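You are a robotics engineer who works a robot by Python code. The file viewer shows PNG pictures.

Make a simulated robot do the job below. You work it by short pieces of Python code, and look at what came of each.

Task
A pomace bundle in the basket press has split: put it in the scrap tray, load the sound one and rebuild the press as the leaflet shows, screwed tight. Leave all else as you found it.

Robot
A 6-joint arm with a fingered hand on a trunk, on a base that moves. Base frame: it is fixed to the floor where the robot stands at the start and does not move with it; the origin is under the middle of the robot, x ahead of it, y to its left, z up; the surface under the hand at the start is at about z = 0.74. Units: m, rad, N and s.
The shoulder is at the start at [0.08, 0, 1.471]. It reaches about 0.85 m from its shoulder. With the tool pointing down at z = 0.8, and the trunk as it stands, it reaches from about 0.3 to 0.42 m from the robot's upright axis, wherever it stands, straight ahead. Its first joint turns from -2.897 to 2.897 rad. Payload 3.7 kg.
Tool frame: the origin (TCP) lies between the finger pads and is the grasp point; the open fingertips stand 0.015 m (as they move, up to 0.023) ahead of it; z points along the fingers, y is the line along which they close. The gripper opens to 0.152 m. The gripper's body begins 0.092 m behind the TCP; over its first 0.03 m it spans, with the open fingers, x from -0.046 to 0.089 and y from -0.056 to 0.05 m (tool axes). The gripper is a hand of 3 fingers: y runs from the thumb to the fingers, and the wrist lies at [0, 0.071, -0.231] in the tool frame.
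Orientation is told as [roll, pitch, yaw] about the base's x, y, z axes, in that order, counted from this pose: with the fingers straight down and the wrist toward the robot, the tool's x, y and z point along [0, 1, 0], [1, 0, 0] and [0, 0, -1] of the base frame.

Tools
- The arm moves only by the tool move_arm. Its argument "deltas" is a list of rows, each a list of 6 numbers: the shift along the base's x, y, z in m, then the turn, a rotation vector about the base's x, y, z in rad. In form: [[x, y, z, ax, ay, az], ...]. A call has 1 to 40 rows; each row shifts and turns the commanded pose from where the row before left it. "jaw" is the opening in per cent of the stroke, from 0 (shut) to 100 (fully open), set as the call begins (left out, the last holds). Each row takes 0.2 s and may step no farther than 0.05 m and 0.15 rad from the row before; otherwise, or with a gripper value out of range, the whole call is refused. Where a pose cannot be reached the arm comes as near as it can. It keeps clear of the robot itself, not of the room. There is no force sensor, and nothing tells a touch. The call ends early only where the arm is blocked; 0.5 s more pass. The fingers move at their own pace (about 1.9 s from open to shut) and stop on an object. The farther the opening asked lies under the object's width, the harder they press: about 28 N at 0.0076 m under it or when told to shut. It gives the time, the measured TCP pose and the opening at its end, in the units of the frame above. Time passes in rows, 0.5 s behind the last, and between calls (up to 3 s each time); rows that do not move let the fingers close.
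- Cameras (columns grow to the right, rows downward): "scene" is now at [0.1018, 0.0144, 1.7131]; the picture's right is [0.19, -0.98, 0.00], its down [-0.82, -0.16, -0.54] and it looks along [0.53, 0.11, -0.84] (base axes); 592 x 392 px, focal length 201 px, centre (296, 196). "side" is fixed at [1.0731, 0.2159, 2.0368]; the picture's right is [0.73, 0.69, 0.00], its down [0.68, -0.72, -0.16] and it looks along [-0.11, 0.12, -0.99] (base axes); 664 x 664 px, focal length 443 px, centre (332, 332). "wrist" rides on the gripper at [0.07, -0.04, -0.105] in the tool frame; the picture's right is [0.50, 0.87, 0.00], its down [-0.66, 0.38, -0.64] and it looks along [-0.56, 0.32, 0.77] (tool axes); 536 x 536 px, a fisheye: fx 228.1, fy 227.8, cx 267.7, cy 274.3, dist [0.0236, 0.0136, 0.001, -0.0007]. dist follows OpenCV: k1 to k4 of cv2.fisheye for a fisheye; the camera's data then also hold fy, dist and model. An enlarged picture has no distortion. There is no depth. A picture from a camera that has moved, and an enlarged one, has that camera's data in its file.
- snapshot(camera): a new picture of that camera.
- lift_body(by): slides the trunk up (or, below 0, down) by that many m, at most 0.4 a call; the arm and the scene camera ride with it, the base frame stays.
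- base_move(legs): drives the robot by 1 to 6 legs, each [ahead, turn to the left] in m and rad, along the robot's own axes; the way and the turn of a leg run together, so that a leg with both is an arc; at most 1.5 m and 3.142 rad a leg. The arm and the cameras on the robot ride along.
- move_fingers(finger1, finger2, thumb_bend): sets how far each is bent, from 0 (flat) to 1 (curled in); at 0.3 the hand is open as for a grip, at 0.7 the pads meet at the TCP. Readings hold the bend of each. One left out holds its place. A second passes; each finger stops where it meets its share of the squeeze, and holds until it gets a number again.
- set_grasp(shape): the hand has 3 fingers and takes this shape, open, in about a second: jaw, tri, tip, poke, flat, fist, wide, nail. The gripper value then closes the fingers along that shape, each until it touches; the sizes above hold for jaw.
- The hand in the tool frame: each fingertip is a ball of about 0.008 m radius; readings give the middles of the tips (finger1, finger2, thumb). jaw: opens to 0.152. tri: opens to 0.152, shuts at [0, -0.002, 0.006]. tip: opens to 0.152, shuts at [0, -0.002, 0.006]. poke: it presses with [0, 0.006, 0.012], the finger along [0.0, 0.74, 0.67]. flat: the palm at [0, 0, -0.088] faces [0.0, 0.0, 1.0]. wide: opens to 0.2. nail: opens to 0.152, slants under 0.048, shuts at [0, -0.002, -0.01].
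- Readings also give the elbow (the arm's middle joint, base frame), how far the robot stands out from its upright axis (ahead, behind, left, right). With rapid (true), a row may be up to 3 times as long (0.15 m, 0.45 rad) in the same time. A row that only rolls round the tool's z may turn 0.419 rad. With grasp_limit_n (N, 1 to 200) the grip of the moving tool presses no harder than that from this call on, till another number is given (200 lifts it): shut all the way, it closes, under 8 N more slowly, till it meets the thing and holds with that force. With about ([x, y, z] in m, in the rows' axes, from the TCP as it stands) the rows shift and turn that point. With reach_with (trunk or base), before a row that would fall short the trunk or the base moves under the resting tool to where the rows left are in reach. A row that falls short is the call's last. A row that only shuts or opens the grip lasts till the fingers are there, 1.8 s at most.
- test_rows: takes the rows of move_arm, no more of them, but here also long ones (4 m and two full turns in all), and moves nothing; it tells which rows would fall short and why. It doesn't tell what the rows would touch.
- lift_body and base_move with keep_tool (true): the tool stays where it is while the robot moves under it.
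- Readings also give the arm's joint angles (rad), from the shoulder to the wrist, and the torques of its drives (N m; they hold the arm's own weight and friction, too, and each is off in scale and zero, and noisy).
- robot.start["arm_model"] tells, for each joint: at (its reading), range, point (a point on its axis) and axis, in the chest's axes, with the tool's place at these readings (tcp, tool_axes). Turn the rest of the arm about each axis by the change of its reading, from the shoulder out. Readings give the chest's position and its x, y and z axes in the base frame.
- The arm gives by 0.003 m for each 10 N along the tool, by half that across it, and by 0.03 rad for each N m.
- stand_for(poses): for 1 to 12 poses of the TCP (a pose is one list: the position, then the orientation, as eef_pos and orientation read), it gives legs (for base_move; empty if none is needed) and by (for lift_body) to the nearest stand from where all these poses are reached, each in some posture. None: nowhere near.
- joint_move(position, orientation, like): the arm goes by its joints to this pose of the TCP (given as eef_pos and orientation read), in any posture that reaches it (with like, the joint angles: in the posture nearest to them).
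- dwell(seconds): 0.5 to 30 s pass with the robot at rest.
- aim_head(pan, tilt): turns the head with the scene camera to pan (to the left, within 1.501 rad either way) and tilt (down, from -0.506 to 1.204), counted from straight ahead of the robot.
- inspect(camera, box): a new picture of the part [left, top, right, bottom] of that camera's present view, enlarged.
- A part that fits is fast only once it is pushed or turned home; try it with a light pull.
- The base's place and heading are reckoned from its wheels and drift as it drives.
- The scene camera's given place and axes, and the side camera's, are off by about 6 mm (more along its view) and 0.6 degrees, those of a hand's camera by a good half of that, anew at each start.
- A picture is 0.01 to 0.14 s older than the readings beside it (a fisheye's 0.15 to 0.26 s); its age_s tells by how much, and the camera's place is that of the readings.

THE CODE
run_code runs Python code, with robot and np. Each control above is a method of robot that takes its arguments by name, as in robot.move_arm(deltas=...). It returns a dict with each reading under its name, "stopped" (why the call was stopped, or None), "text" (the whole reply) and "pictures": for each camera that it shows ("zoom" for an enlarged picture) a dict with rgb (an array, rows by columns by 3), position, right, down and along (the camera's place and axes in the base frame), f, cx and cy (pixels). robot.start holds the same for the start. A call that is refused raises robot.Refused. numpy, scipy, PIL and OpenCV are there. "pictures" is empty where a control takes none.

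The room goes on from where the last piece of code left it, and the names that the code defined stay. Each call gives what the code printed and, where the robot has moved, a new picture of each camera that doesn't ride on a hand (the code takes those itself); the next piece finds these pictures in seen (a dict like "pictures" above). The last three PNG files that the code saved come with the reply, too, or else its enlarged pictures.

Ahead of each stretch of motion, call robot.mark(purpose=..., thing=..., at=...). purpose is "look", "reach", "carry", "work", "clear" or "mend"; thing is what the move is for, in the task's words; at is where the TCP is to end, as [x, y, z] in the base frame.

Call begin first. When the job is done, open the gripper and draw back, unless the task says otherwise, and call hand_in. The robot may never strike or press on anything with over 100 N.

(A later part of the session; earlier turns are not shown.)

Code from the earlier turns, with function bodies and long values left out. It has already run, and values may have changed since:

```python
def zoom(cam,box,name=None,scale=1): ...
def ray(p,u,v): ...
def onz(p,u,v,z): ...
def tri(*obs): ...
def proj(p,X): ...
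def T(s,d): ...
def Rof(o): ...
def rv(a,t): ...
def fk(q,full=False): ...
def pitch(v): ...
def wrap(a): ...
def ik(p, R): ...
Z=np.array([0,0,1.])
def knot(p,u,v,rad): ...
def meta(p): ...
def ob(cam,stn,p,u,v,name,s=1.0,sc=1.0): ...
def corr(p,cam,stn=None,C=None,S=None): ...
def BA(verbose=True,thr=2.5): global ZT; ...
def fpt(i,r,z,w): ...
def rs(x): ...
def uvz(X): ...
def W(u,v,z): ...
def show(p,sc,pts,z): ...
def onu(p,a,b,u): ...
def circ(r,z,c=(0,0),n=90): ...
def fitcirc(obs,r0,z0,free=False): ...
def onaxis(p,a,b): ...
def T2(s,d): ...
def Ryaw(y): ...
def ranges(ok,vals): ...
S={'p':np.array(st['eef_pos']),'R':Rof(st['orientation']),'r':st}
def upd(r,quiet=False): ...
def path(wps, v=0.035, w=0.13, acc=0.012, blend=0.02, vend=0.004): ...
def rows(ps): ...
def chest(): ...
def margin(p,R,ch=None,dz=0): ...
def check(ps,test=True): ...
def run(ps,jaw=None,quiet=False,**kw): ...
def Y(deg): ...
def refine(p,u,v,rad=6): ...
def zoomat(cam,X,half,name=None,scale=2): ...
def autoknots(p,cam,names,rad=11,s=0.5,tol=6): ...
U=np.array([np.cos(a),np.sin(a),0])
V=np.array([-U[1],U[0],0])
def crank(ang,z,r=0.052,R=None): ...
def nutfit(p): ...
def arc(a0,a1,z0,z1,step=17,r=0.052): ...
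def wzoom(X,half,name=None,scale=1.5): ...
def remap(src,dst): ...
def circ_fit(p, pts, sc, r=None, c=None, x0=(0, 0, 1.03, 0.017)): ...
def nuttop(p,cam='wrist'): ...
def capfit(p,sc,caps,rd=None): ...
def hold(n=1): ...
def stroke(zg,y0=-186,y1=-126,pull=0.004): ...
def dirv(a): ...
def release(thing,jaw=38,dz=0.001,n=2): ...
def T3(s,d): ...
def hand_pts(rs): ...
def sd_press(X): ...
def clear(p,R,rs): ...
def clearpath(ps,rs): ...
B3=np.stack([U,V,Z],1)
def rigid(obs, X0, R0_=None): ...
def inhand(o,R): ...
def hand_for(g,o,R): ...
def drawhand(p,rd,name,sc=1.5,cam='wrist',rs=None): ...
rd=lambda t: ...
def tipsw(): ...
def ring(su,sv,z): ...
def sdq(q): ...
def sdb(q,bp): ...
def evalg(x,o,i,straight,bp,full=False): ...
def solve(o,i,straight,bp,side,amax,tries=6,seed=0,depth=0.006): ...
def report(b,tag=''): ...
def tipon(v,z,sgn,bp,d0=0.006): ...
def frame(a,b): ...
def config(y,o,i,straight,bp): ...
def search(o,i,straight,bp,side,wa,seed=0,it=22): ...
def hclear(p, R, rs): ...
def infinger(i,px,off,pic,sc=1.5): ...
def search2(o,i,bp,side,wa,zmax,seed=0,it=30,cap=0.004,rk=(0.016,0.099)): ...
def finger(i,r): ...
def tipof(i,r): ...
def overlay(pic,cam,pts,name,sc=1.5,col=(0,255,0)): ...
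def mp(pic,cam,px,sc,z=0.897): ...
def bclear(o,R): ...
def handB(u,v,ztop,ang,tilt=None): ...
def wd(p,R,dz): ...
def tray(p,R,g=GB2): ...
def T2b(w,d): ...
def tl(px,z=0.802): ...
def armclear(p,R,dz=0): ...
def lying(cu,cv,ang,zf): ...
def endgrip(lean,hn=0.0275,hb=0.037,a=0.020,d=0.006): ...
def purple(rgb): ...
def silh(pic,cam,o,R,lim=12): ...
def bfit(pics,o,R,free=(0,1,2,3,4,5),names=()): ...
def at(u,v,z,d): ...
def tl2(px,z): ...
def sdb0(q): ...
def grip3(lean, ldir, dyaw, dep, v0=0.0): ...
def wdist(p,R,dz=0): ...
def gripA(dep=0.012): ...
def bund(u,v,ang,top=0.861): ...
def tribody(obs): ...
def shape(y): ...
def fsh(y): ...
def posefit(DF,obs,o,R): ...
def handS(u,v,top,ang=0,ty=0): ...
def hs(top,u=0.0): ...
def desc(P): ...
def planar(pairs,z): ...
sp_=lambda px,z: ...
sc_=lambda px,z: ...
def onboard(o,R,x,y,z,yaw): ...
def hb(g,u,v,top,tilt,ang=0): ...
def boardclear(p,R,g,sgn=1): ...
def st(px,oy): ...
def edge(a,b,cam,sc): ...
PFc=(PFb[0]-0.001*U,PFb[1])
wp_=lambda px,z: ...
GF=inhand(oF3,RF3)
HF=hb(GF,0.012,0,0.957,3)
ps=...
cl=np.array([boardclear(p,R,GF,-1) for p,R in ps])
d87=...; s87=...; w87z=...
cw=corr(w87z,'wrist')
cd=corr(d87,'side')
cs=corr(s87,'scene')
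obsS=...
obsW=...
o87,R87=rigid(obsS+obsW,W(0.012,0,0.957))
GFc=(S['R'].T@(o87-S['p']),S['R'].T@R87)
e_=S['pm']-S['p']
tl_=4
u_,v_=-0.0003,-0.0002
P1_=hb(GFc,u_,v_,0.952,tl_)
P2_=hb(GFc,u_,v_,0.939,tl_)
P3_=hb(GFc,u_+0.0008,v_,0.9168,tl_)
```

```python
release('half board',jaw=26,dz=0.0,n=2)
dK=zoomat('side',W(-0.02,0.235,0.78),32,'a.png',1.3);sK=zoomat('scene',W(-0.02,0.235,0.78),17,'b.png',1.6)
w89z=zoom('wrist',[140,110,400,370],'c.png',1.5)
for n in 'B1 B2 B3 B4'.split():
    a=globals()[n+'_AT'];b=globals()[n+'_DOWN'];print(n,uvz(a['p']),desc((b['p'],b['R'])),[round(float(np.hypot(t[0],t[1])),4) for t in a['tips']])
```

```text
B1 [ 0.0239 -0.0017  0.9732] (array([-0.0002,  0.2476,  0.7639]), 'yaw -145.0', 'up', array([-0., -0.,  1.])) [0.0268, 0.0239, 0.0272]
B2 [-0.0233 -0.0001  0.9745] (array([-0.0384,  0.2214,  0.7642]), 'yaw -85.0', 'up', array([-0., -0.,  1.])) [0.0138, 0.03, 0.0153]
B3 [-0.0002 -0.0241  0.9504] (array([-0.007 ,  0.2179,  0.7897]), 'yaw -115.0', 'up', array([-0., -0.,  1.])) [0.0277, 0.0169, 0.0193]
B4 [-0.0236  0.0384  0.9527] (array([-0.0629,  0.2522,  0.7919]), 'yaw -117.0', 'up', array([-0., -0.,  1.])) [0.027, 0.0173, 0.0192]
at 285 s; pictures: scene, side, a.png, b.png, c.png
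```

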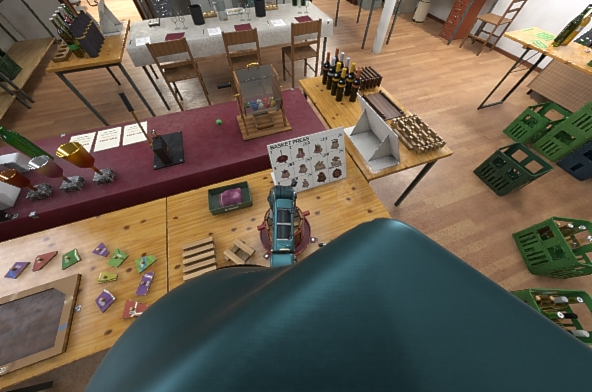

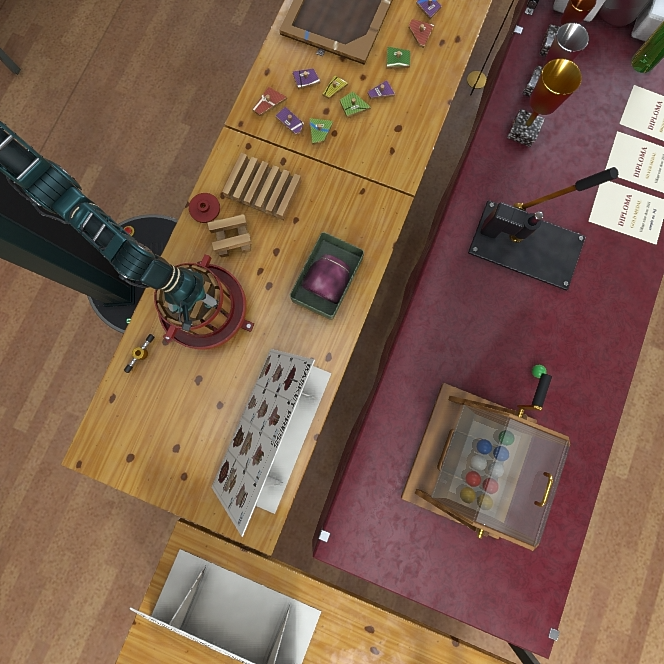

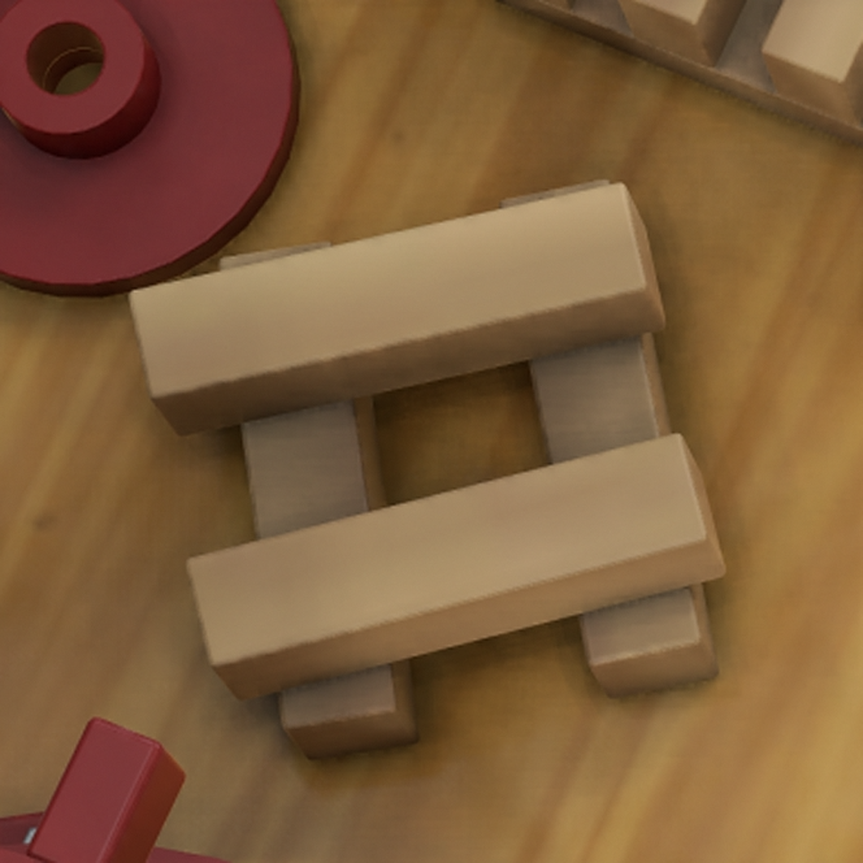

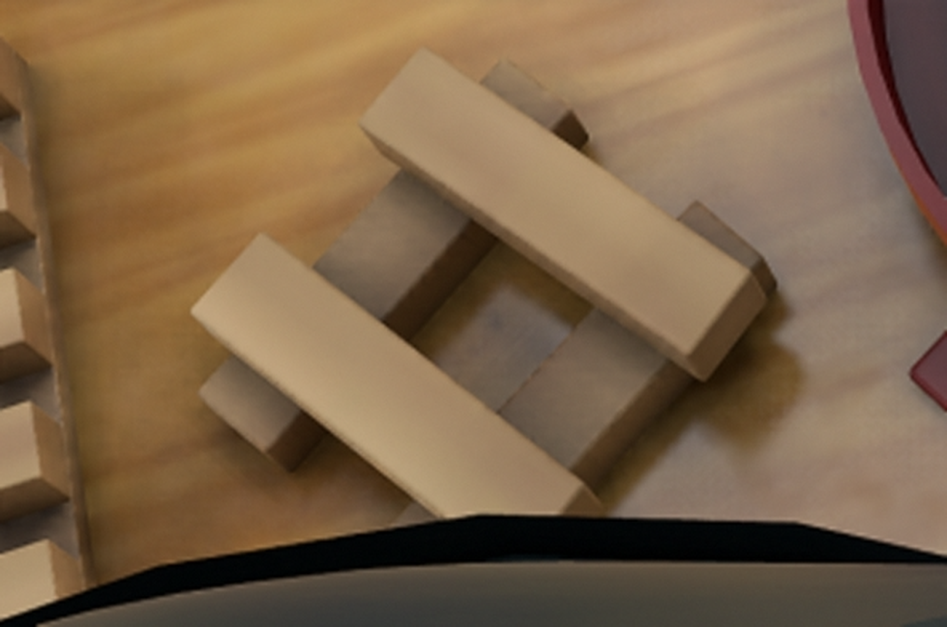

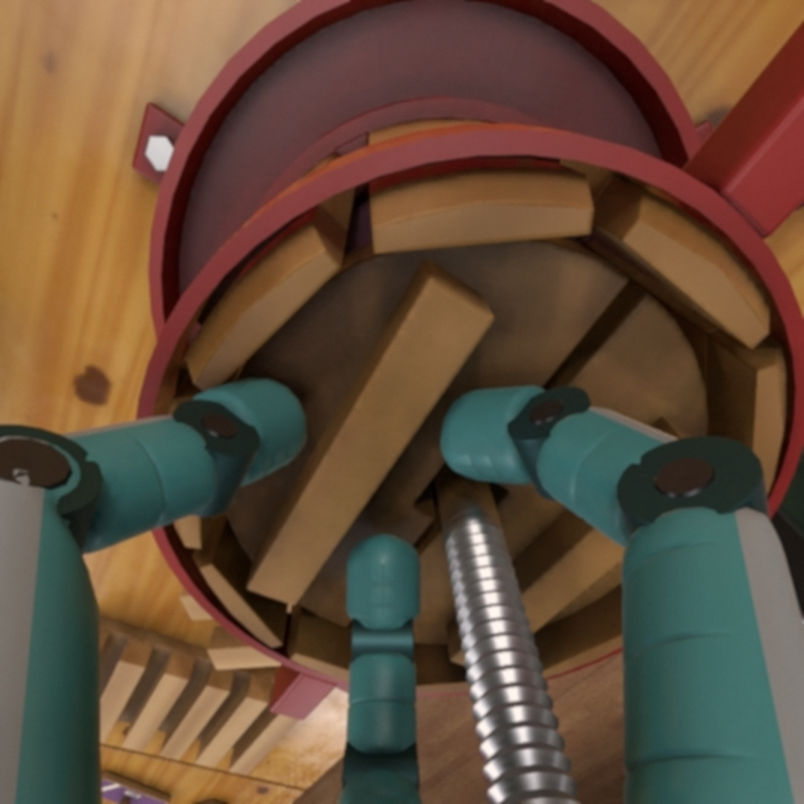

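```python
cd=corr(dK,'side');cs=corr(sK,'scene');sp_=lambda px,z:uvz(onz(cd,px[0]/1.3,px[1]/1.3,z));sc_=lambda px,z:uvz(onz(cs,px[0]/1.6,px[1]/1.6,z))
CB=[(-0.0555,0.0125),(0.0555,0.0125),(0.0555,-0.0125),(-0.0555,-0.0125)]
oA,RA=planar([(m,sp_(p,0.792)) for m,p in zip(CB,[(188,561),(680,433),(704,538),(213,665)])],0.792)
planar([(m,sc_(p,0.792)) for m,p in zip(CB,[(689,357),(358,123),(420,47),(750,273)])],0.792)
oB,RB_=planar([(m,sp_(p,0.792)) for m,p in zip(CB,[(130,293),(623,183),(645,286),(153,397)])],0.792)
PBk=onboard(oB,RB_,-0.023,0.0065,-0.002,-150);print(desc(PBk))
robot.mark(purpose='reach',thing='lower block',at=list(map(float,PBk[0])))
ps=path([(W(0.04,0.003,0.975),S['R'],0.022),(W(0.05,0.07,0.99),Y(-160)),(W(-0.02,0.2,0.93),Y(-125)),(PBk[0]+0.055*Z,PBk[1]),(PBk[0]+0.024*Z,PBk[1],0.015)],v=0.04,blend=0.018);check(ps,False)
cl=np.array([hclear(p,R,[0.033]*3).min(0)[:3] for p,R in ps]);print(cl.round(3).T)
if cl[1:].min()>0.003 and min(margin(*a)[1] for a in ps)>0.04:
    run(ps[:3],quiet=True) if False else None
    run(ps,jaw=31)
    w90z=zoom('wrist',[130,90,410,370],'a.png',1.5)
    d90=zoomat('side',W(0,0,0.9),42,'b.png',1.3);s90=zoomat('scene',W(0,0,0.9),24,'c.png',1.6)
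```

```text
origin [-0.0006  0.2089] angle 37.1 res mm [[0.1, -0.2], [0.2, -0.0], [-0.4, 0.1], [0.1, 0.1]]
origin [-0.0028  0.209 ] angle 37.3 res mm [[-0.6, 0.0], [0.1, -0.4], [0.5, 0.3], [0.1, 0.1]]
origin [-0.0369  0.259 ] angle 35.2 res mm [[-0.2, -0.0], [0.1, -0.2], [-0.0, 0.1], [0.2, 0.1]]
(array([-0.0595,  0.2511,  0.79  ]), 'yaw -114.8', 'up', array([-0., -0.,  1.]))
16 rows; margins [0.22 0.2  0.21 0.27 0.34 0.41 0.5  0.58 0.62 0.62 0.69 0.78 0.84 0.89 0.94 0.97]
[[0.013 0.017 0.016 0.014 0.018 0.027 0.04  0.063 0.091 0.12  0.143 0.163 0.173 0.176 0.176 0.176]
 [0.005 0.019 0.032 0.038 0.045 0.042 0.029 0.026 0.041 0.06  0.074 0.089 0.103 0.108 0.109 0.109]
 [0.014 0.025 0.037 0.042 0.049 0.046 0.033 0.022 0.014 0.029 0.04  0.052 0.068 0.075 0.08  0.083]]
t 289.0 stop None uvz [-0.0585  0.2515  0.8134] err [ 0.0008  0.0007 -0.0006] [ 0.0033  0.0058 -0.0038] w 0.0484 bend [0.58, 0.58, 0.57] chest 1.4628 
 q [0.257, 0.073, 0.0, 1.316, 0.651, -1.035, 1.969] tq [0.97, 7.66, -0.33, 6.73, 0.71, 0.25, -0.17]
at 289 s; pictures: scene, side, a.png, b.png, c.png
```

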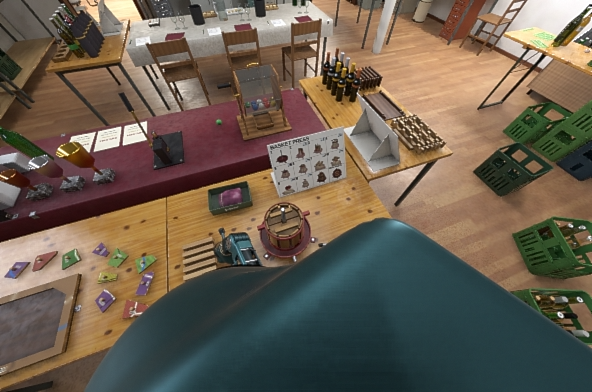

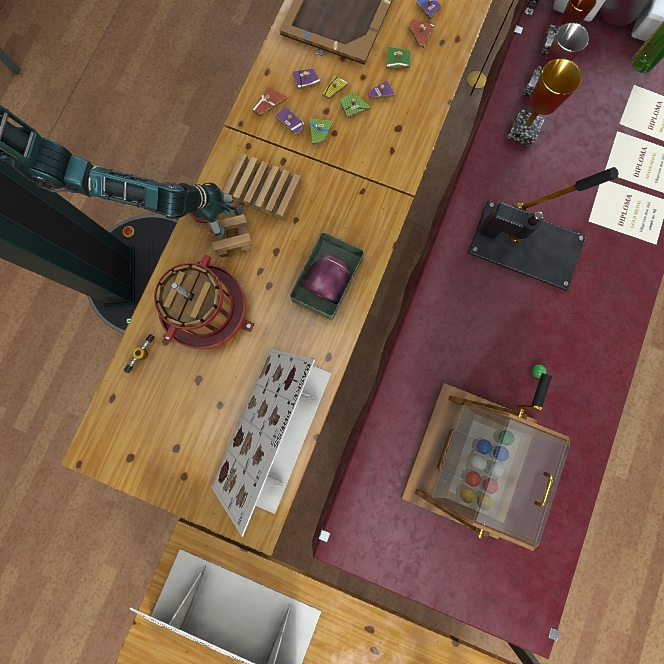

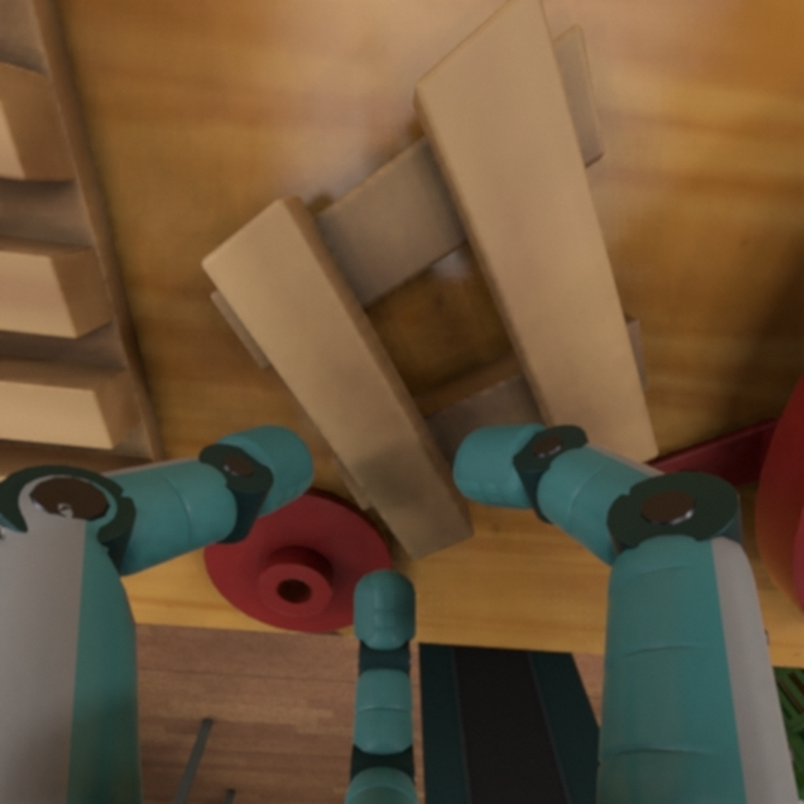

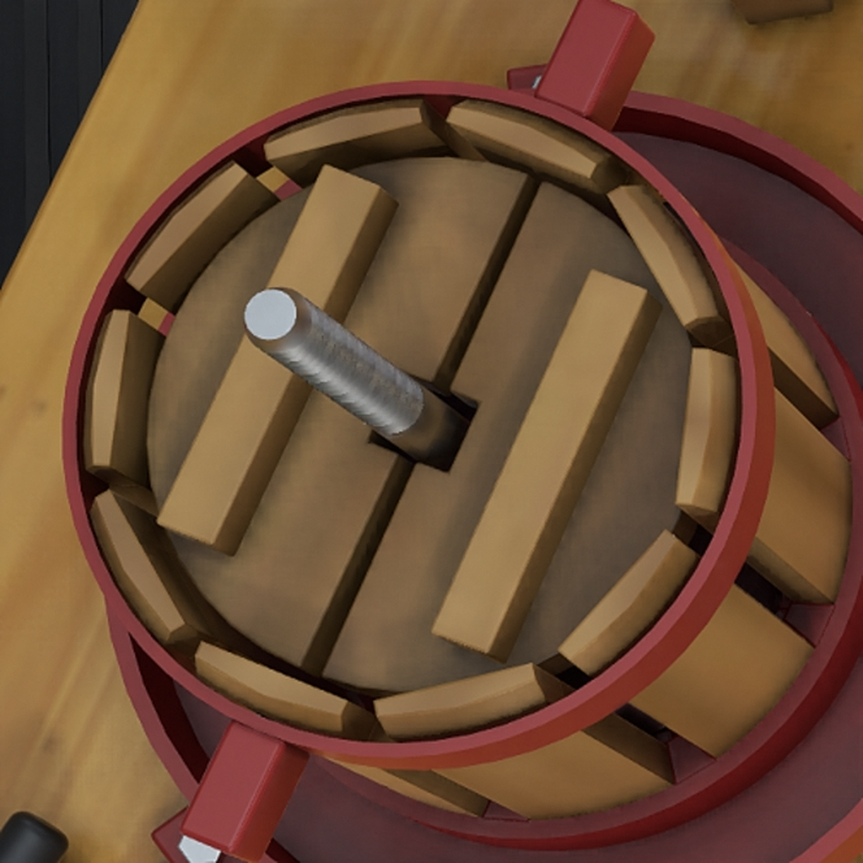

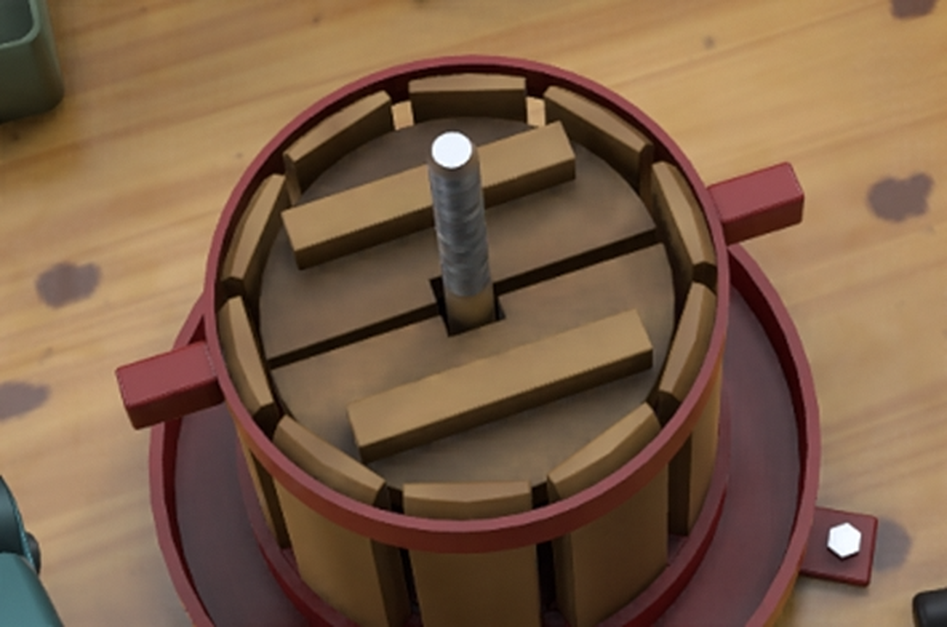

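```python
cd=corr(d90,'side');cs=corr(s90,'scene');cw=corr(w90z,'wrist')
oFs,RFs=rigid([(cd,1.3,(0.001,0.0695,0),(542,181)),(cd,1.3,(0.001,-0.0695,0),(323,675)),(cd,1.3,(0.0285,0.05,0.0153),(592,269)),(cd,1.3,(0.044,0.05,0.0153),(647,289)),(cd,1.3,(0.0285,-0.05,0.0153),(431,632)),(cd,1.3,(0.044,-0.05,0.0153),(488,654)),(cs,1.6,(0.001,0.0695,0),(265,358)),(cs,1.6,(0.001,-0.0695,0),(654,229)),(cs,1.6,(0.0285,0.05,0.0153),(293,250)),(cs,1.6,(0.044,0.05,0.0153),(280,211)),(cs,1.6,(0.0285,-0.05,0.0153),(575,157)),(cs,1.6,(0.044,-0.05,0.0153),(560,121))],W(0,0,0.913))
wp_=lambda px,z:uvz(onz(cw,px[0]/1.5,px[1]/1.5,z))
oB2,RB2=planar([(m,wp_(p,0.792)) for m,p in zip(CB,[(412,561),(201,263),(281,200),(473,535)])],0.792)
PBk=onboard((oB+oB2)/2,RB_,-0.023,0.0065,-0.002,-150);PBc=(PBk[0]-0.0007*U-0.0005*V,PBk[1])
run(path([(*PBc,0.011)],v=0.011,blend=0),quiet=True)
run(hold(3),jaw=0,grasp_limit_n=15);print(S['r']['fingertips']);print(tipsw())
w91z=zoom('wrist',[130,90,410,370],'a.png',1.5)
```

```text
origin [0.0033 0.0008 0.9128] euler uvz [ 0.4951 -1.3093  0.6722] res mm 0.5
origin [-0.0367  0.2593] angle 34.8 res mm [[0.7, 0.1], [-0.8, -0.2], [-0.9, 0.2], [1.0, -0.0]]
t 291.3 stop None uvz [-0.058   0.2516  0.7901] err [0.0016 0.0016 0.0001] [ 0.0033  0.0058 -0.0038] w 0.0309 bend [0.6, 0.65, 0.63] chest 1.4628 
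 q [0.257, 0.099, 0.0, 1.187, 0.691, -0.955, 1.894] tq [0.73, 9.04, 0.1, 5.86, 0.7, 0.18, -0.2]
[[0.0237, 0.0141, 0.0065], [-0.0172, 0.0106, 0.0051], [-0.0001, -0.0197, 0.0054]]
[[-0.0425  0.2288  0.7834]
 [-0.0781  0.2493  0.7851]
 [-0.0498  0.2695  0.7848]]
at 291 s; pictures: scene, side, a.png
```

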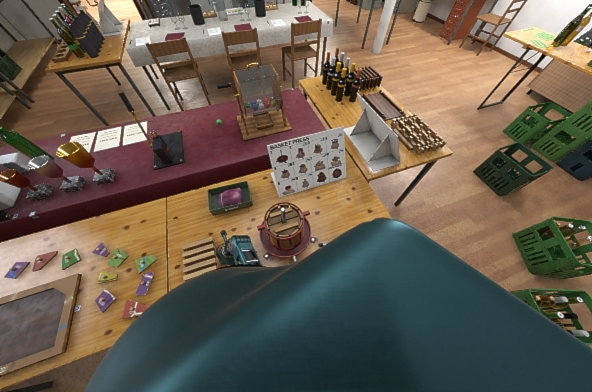

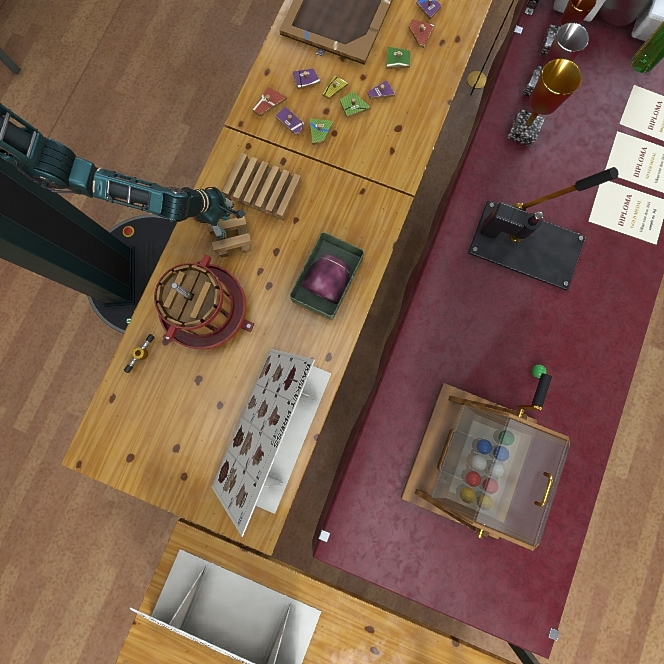

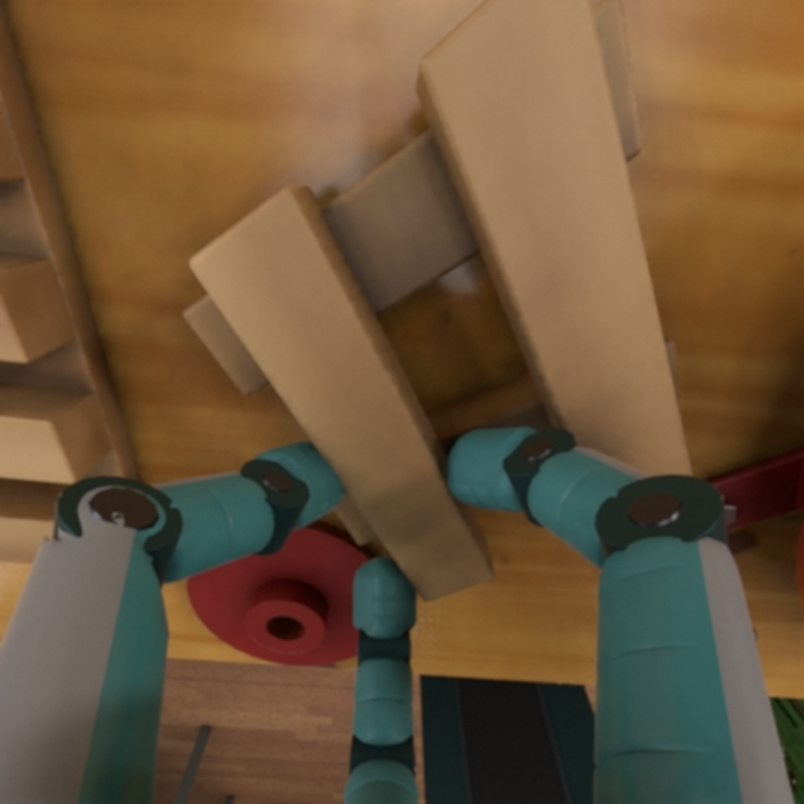

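```python
cw=corr(w91z,'wrist');wp_=lambda px,z:uvz(onz(cw,px[0]/1.5,px[1]/1.5,z))
o_,R_=planar([(m,wp_(p,0.792)) for m,p in zip(CB,[(425,603),(189,261),(288,186),(495,575)])],0.792);GK=inhand(o_,R_)
def hk(g,u,v,top,ang=0): return hand_for(g,W(u,v,top),rv(Z,np.radians(ang))@B3)
BKP=np.array([[x,y,z] for x in np.linspace(-.0555,.0555,9) for y in (-.0125,.0125) for z in (0,-.024)])
def blockclear(p,R,g): return sdq(np.array([uvz(x) for x in p+R@g[0]+BKP@(R@g[1]).T]))[:,:3].min(0)
HK=hk(GK,-0.001,0.0315,0.964);print(desc(HK))
robot.mark(purpose='carry',thing='lower block',at=list(map(float,hk(GK,0,0.0305,0.953)[0])))
ps=path([(PBc[0]+0.04*Z,PBc[1],0.02),(W(-0.055,0.21,0.965),Y(-128)),(HK[0]+0.02*Z+0.05*V-0.008*U,HK[1]),(HK[0]+0.008*Z+0.006*V-0.002*U,HK[1],0.02),(*HK,0.01)],v=0.038,blend=0.015,acc=0.008);check(ps,False)
cl=np.array([np.minimum(blockclear(p,R,GK),hclear(p,R,[0.028,0.02,0.02]).min(0)[:3]) for p,R in ps]);print(cl.min(0))
if cl.min()>0.003 and min(margin(*a)[1] for a in ps)>0.04:
    run(ps);print(S['r']['fingertips'])
    w92z=zoom('wrist',[130,90,410,370],'a.png',1.5)
    d92=zoomat('side',W(0.0,0.02,0.94),42,'b.png',1.3);s92=zoomat('scene',W(0.0,0.02,0.94),24,'c.png',1.6)
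```

```text
origin [-0.0328  0.2558] angle 33.5 res mm [[-0.6, 0.4], [-0.1, -0.3], [-0.1, 0.1], [0.8, -0.3]]
(array([-0.0243,  0.0419,  0.9621]), 'yaw -148.5', 'up', array([ 0.001, -0.007,  1.   ]))
15 rows; margins [1.02 0.96 0.9  0.84 0.75 0.65 0.55 0.52 0.51 0.5  0.49 0.49 0.49 0.5  0.51]
[0.0064 0.0121 0.0191]
t 294.7 stop None uvz [-0.0251  0.0429  0.9615] err [-0.0011  0.0007 -0.0006] [ 0.0058  0.0044 -0.0018] w 0.031 bend [0.59, 0.69, 0.64] chest 1.4628 
 q [0.833, 0.115, 0.0, 1.831, 0.552, -1.496, 2.306] tq [1.48, 9.13, 0.07, 6.46, 0.47, 0.41, -0.16]
[[0.0262, 0.0155, 0.0061], [-0.0116, 0.0068, 0.0024], [0.0, -0.0145, 0.0021]]
at 295 s; pictures: scene, side, a.png, b.png, c.png
```

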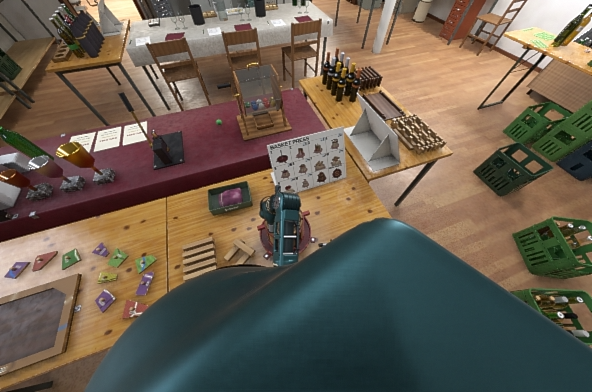

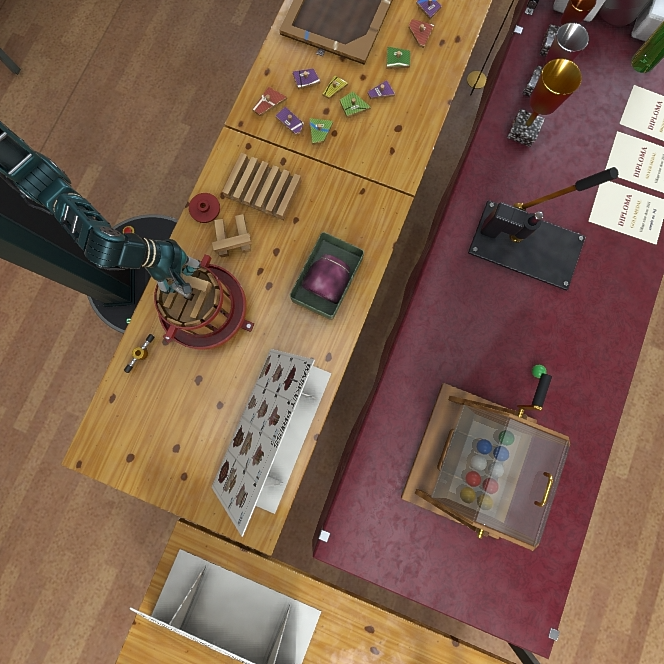

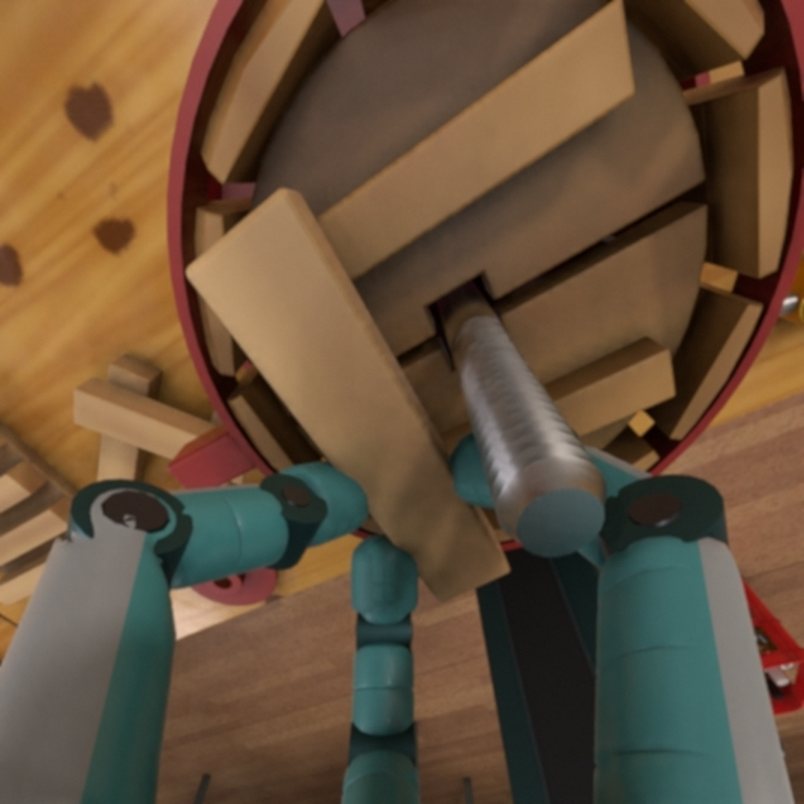

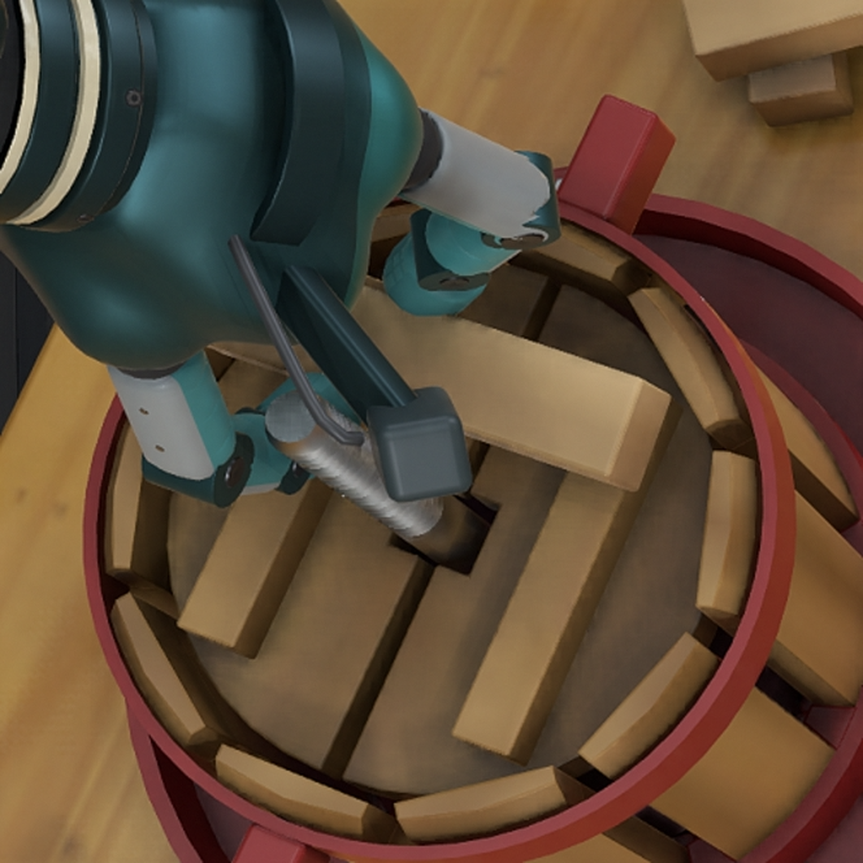

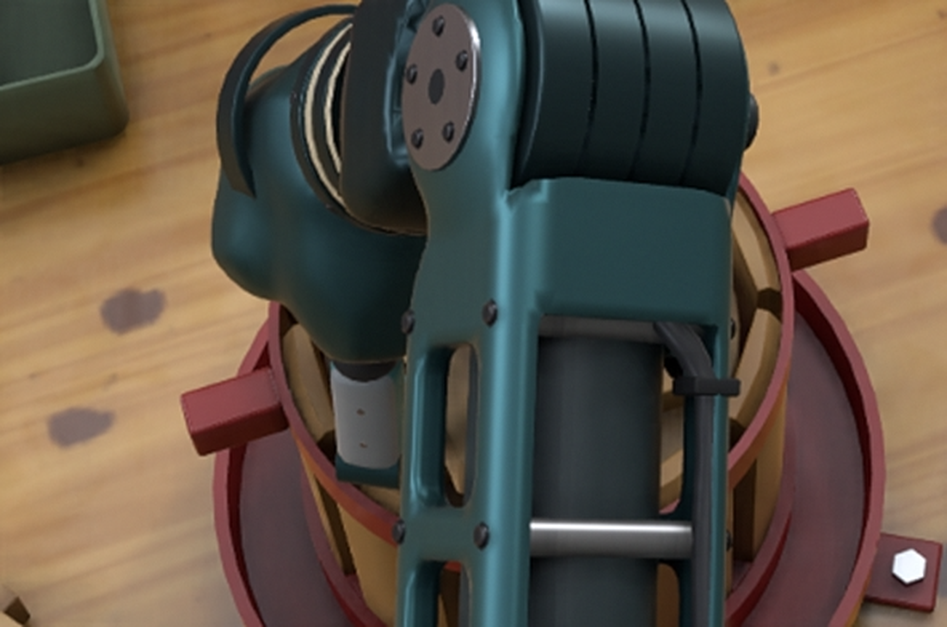

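```python
cw=corr(w92z,'wrist');cd=corr(d92,'side')
C3=[(*c,0) for c in CB]
o_,R_=rigid([(cw,1.5,C3[0],(442,603)),(cw,1.5,C3[1],(186,272)),(cw,1.5,C3[2],(284,187)),(cw,1.5,C3[3],(511,571)),(cd,1.3,C3[1],(643,380)),(cd,1.3,C3[2],(611,472)),(cd,1.3,(0.0555,0.0125,-0.024),(672,397)),(cd,1.3,(0.0555,-0.0125,-0.024),(637,491))],W(0,0.03,0.964))
GKc=(S['R'].T@(o_-S['p']),S['R'].T@R_)
PK=hk(GKc,0.0003,0.0305,0.9535);print(desc(PK),hclear(PK[0]+S['pm']-S['p'],PK[1],[0.036,0.032,0.032]).min(1).round(4))
```

```text
origin [-0.0019  0.0307  0.964 ] euler uvz [ 5.3497 -0.8266  3.1928] res mm 1.2
(array([-0.0215,  0.0427,  0.9507]), 'yaw -151.8', 'up', array([0.015, 0.087, 0.996])) [0.0041 0.0066 0.0119 0.0241]
at 295 s; pictures: none, as the robot has not moved
```

```python
PK=hk(GKc,0.0003,0.0305,0.9532)
run(path([(PK[0]+0.005*Z,PK[1],0.006),(*PK,0.003)],v=0.008,w=0.06,blend=0.002,vend=0.002,acc=0.004))
release('lower block',jaw=34,dz=0.0,n=2)
PAk=onboard(oA,RA,0.0,0.0085,-0.002,-150);PAk=(PAk[0]-0.001*U,PAk[1]);print(desc(PAk))
robot.mark(purpose='reach',thing='lower block',at=list(map(float,PAk[0])))
ps=path([(S['p']+0.032*Z-0.003*U,S['R'],0.02),(W(-0.03,0.13,0.99),Y(-135)),(PAk[0]+0.13*Z,PAk[1]),(PAk[0]+0.05*Z,PAk[1]),(PAk[0]+0.024*Z,PAk[1],0.015)],v=0.04,blend=0.015);check(ps,False)
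cl=np.array([hclear(p,R,[0.035]*3).min(0)[:3] for p,R in ps]);print(cl.round(3).T)
if cl[1:].min()>0.003 and min(margin(*a)[1] for a in ps)>0.04:
    run(ps,jaw=32)
    w93z=zoom('wrist',[130,90,410,370],'a.png',1.5)
    d93=zoomat('side',W(0,0,0.92),42,'b.png',1.3);s93=zoomat('scene',W(0,0,0.92),24,'c.png',1.6)
```

```text
t 296.1 stop None uvz [-0.0194  0.0438  0.9508] err [0.0015 0.0018 0.0004] [0.0123 0.0007 0.    ] w 0.031 bend [0.59, 0.69, 0.64] chest 1.4629 
 q [0.759, 0.096, 0.0, 1.819, 0.419, -1.407, 2.361] tq [1.14, 9.42, -0.36, 5.79, 0.31, 0.33, -0.24]
(array([-0.0067,  0.2157,  0.79  ]), 'yaw -112.9', 'up', array([-0., -0.,  1.]))
13 rows; margins [0.56 0.5  0.46 0.43 0.42 0.47 0.52 0.57 0.68 0.77 0.83 0.88 0.91]
[[0.007 0.008 0.007 0.027 0.056 0.083 0.115 0.146 0.14  0.131 0.128 0.127 0.127]
 [0.018 0.034 0.04  0.047 0.047 0.047 0.059 0.079 0.075 0.075 0.075 0.075 0.075]
 [0.023 0.039 0.045 0.048 0.05  0.03  0.03  0.046 0.044 0.042 0.045 0.046 0.046]]
t 300.3 stop None uvz [-0.0055  0.2159  0.8115] err [ 0.001   0.0007 -0.0025] [ 0.0031  0.0059 -0.0014] w 0.0485 bend [0.57, 0.57, 0.57] chest 1.4628 
 q [0.387, 0.237, 0.0, 1.089, 0.709, -1.089, 1.78] tq [0.73, 10.56, 0.14, 6.13, 0.65, 0.02, -0.14]
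at 300 s; pictures: scene, side, a.png, b.png, c.png
```

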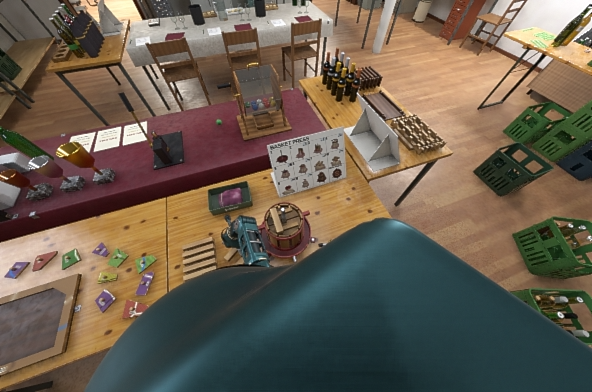

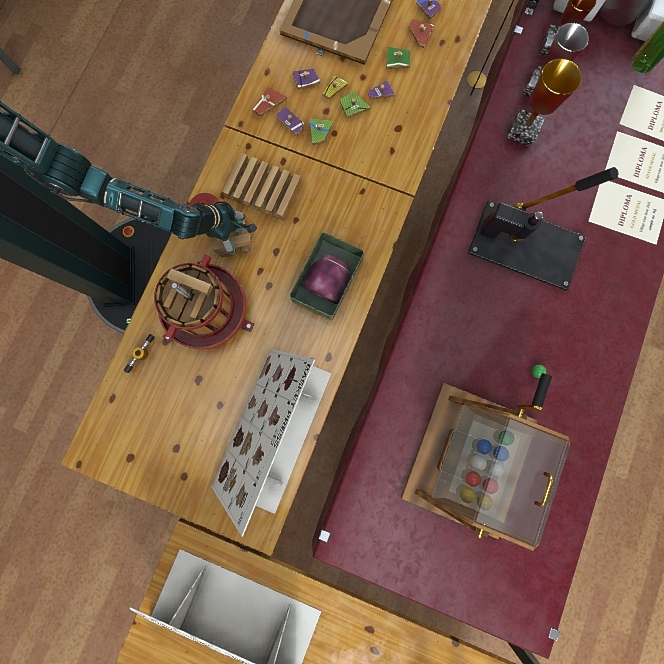

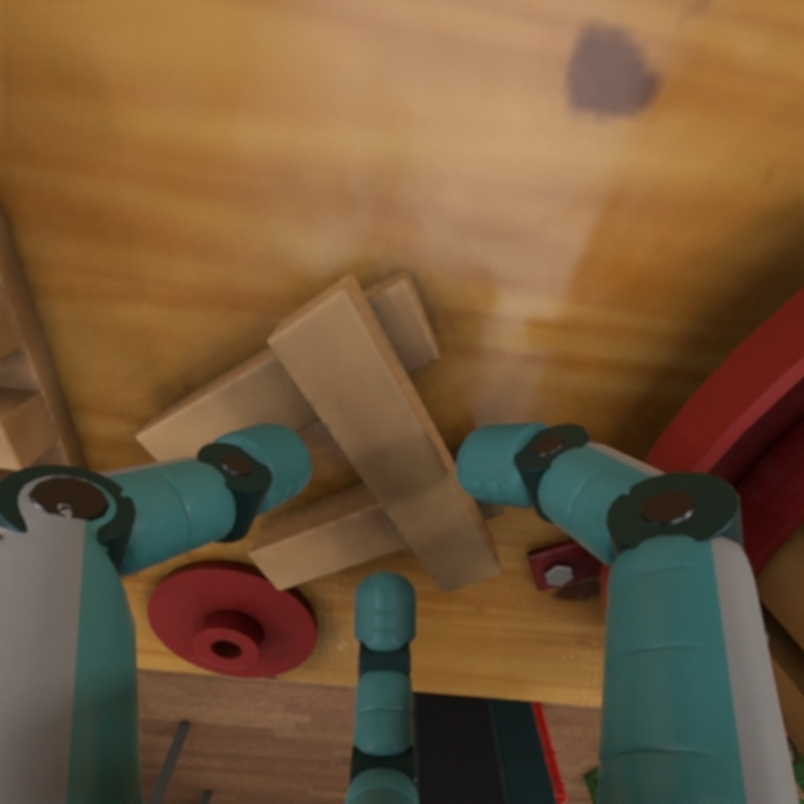

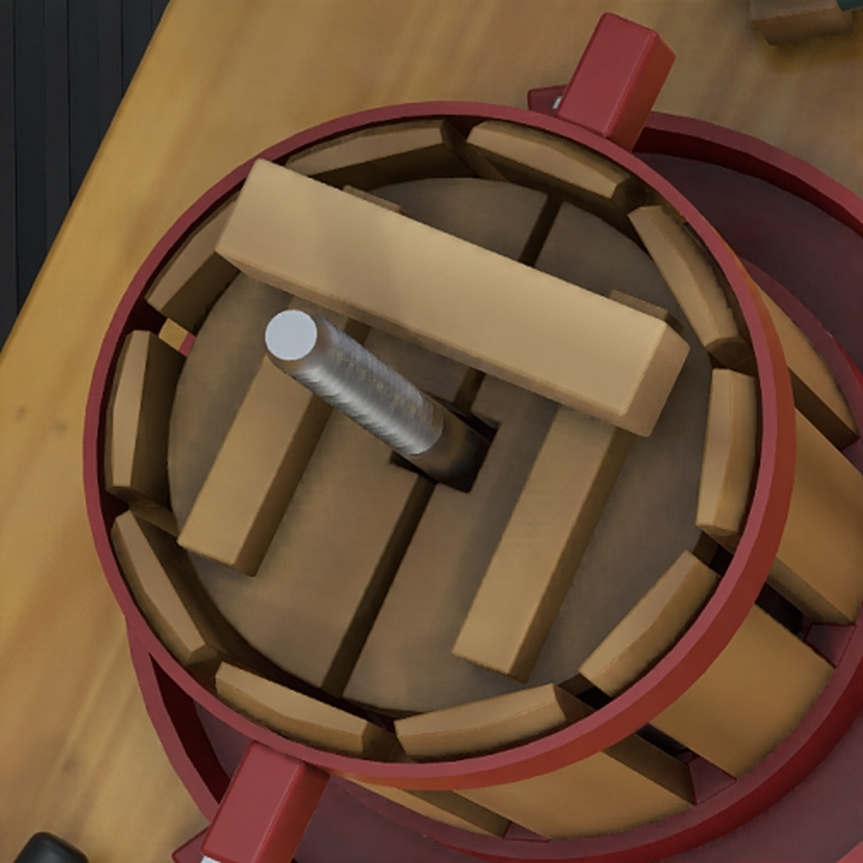

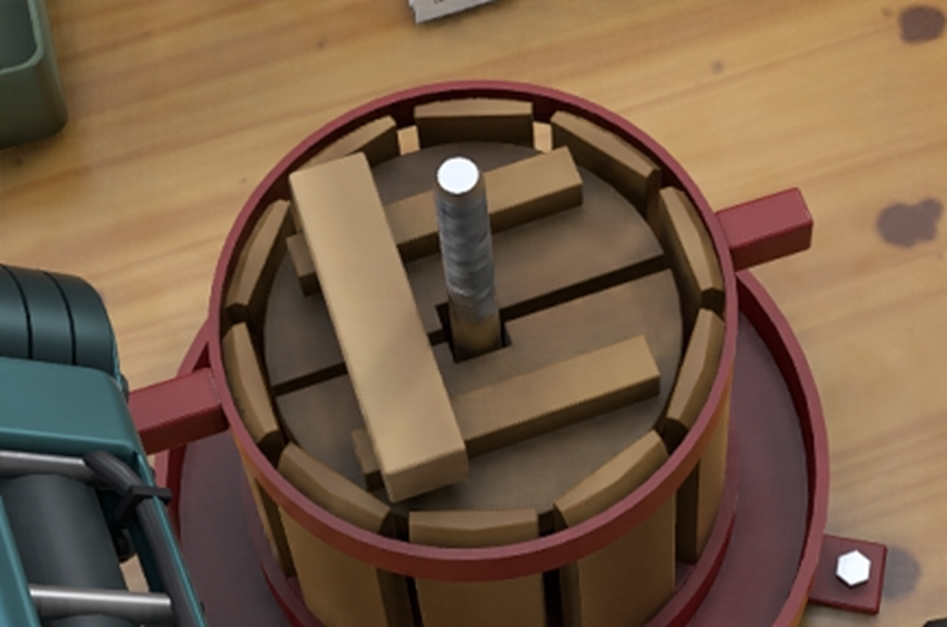

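```python
cd=corr(d93,'side');cs=corr(s93,'scene');cw=corr(w93z,'wrist')
rigid([(cd,1.3,C3[0],(258,157)),(cd,1.3,C3[1],(668,321)),(cd,1.3,C3[2],(624,417)),(cd,1.3,C3[3],(214,251)),(cs,1.6,C3[0],(384,478)),(cs,1.6,C3[1],(289,173)),(cs,1.6,C3[2],(362,152)),(cs,1.6,C3[3],(466,450))],W(0,0.03,0.953))
wp_=lambda px,z:uvz(onz(cw,px[0]/1.5,px[1]/1.5,z))
oA2,RA2=planar([(m,wp_(p,0.792)) for m,p in zip(CB,[(443,593),(267,341),(342,285),(502,572)])],0.792)
PAk=onboard((oA+oA2)/2,RA,0.0,0.0085,-0.0005,-150);PAc=(PAk[0]-0.0012*U-0.0007*V,PAk[1])
run(path([(*PAc,0.011)],v=0.011,blend=0),quiet=True)
run(hold(4),jaw=0,grasp_limit_n=15);print(S['r']['fingertips']);print(tipsw())
w94z=zoom('wrist',[130,90,410,370],'a.png',1.5)
```

```text
origin [-0.0004  0.0324  0.9524] euler uvz [ 1.8098 -0.3567 -0.3797] res mm 1.5
origin [0.0019 0.2112] angle 37.0 res mm [[0.8, -0.0], [-0.8, -0.1], [0.0, 0.1], [0.0, 0.0]]
t 303.0 stop None uvz [-0.0036  0.2169  0.7904] err [ 0.0016  0.0015 -0.0011] [ 0.0031  0.0059 -0.0014] w 0.0319 bend [0.59, 0.68, 0.63] chest 1.4628 
 q [0.386, 0.281, 0.0, 0.934, 0.75, -1.005, 1.696] tq [1.08, 11.64, 0.05, 6.17, 0.56, -0.05, -0.11]
[[0.0247, 0.0153, 0.0074], [-0.0128, 0.0079, 0.0033], [0.0001, -0.0156, 0.0019]]
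[[ 0.0131  0.1932  0.7828]
 [-0.0185  0.2146  0.7872]
 [ 0.0026  0.2312  0.7885]]
at 303 s; pictures: scene, side, a.png
```

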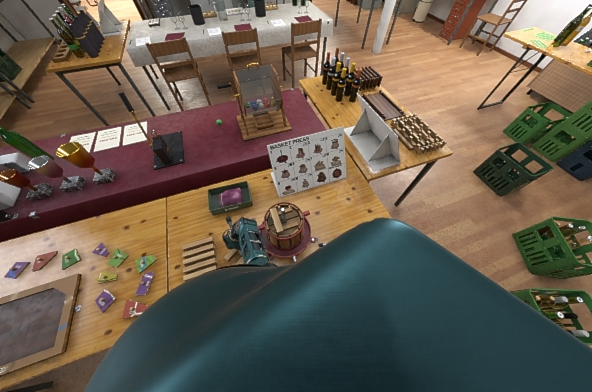

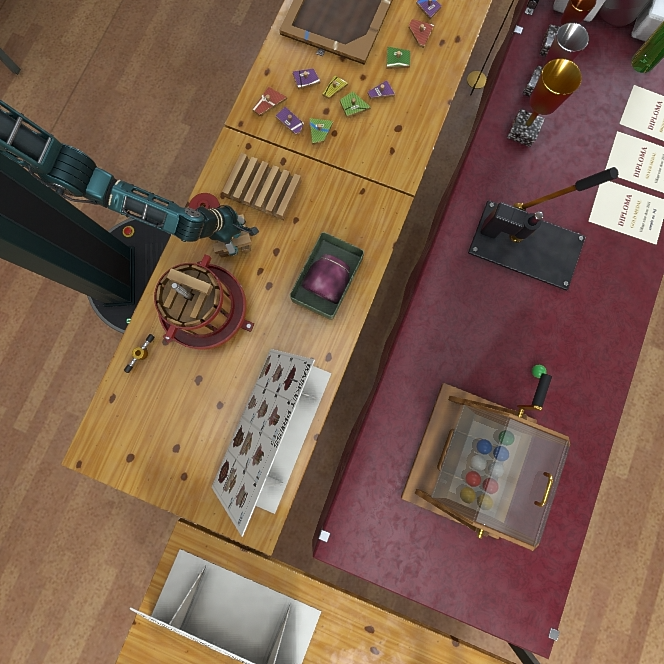

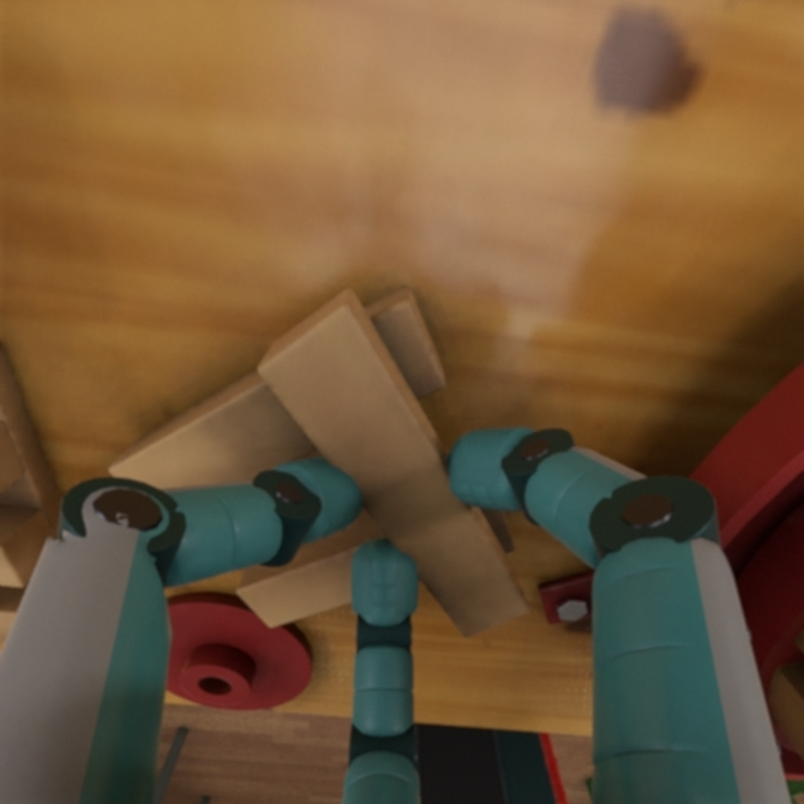

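```python
cw=corr(w94z,'wrist');wp_=lambda px,z:uvz(onz(cw,px[0]/1.5,px[1]/1.5,z))
o_,R_=planar([(m,wp_(p,0.7925)) for m,p in zip(CB,[(466,639),(257,369),(345,302),(529,612)])],0.7925);GK=inhand(o_,R_)
HK=hk(GK,0.0,-0.037,0.965);print(desc(HK))
robot.mark(purpose='carry',thing='lower block',at=list(map(float,hk(GK,0,-0.032,0.953)[0])))
ps=path([(PAc[0]+0.04*Z,PAc[1],0.02),(W(-0.003,0.185,0.985),Y(-130)),(W(0,0.06,1.06),HK[1]),(W(0,-0.03,1.06),HK[1]),(HK[0]+0.05*Z-0.01*V,HK[1],0.025),(*HK,0.014)],v=0.04,blend=0.015,acc=0.008);check(ps,False)
cl=np.array([np.minimum(blockclear(p,R,GK),hclear(p,R,[0.029,0.015,0.0156]).min(0)[:3]) for p,R in ps]);print(cl.min(0),cl[:,0].round(3))
if cl.min()>0.003 and min(margin(*a)[1] for a in ps)>0.04:
    run(ps);print(S['r']['fingertips'])
    w95z=zoom('wrist',[130,90,410,370],'a.png',1.5)
    d95=zoomat('side',W(0.0,-0.02,0.95),42,'b.png',1.3);s95=zoomat('scene',W(0.0,-0.02,0.95),24,'c.png',1.6)
```

```text
origin [0.0024 0.2059] angle 38.7 res mm [[-2.0, 0.3], [0.6, 0.1], [1.3, -0.4], [0.2, 0.0]]
(array([ 0.0022, -0.0246,  0.9629]), 'yaw -151.7', 'up', array([ 0.   , -0.007,  1.   ]))
20 rows; margins [0.96 0.9  0.84 0.78 0.7  0.61 0.51 0.44 0.38 0.32 0.27 0.25 0.23 0.25 0.32 0.37 0.41 0.45 0.49 0.51]
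[0.0038 0.0125 0.0186] [0.127 0.127 0.127 0.128 0.136 0.125 0.116 0.092 0.066 0.045 0.032 0.019 0.02  0.024 0.012 0.011 0.009 0.007 0.005 0.004]
t 307.5 stop None uvz [ 0.0037 -0.024   0.9621] err [ 0.0011  0.0011 -0.0008] [ 0.0051 -0.0017 -0.0041] w 0.0315 bend [0.59, 0.68, 0.63] chest 1.4628 
 q [0.965, 0.257, 0.0, 1.637, 0.585, -1.484, 2.218] tq [1.38, 11.24, -0.07, 6.86, 0.63, 0.29, -0.16]
[[0.0247, 0.0153, 0.0074], [-0.0132, 0.0071, 0.0022], [0.0001, -0.0156, 0.0019]]
at 308 s; pictures: scene, side, a.png, b.png, c.png
```

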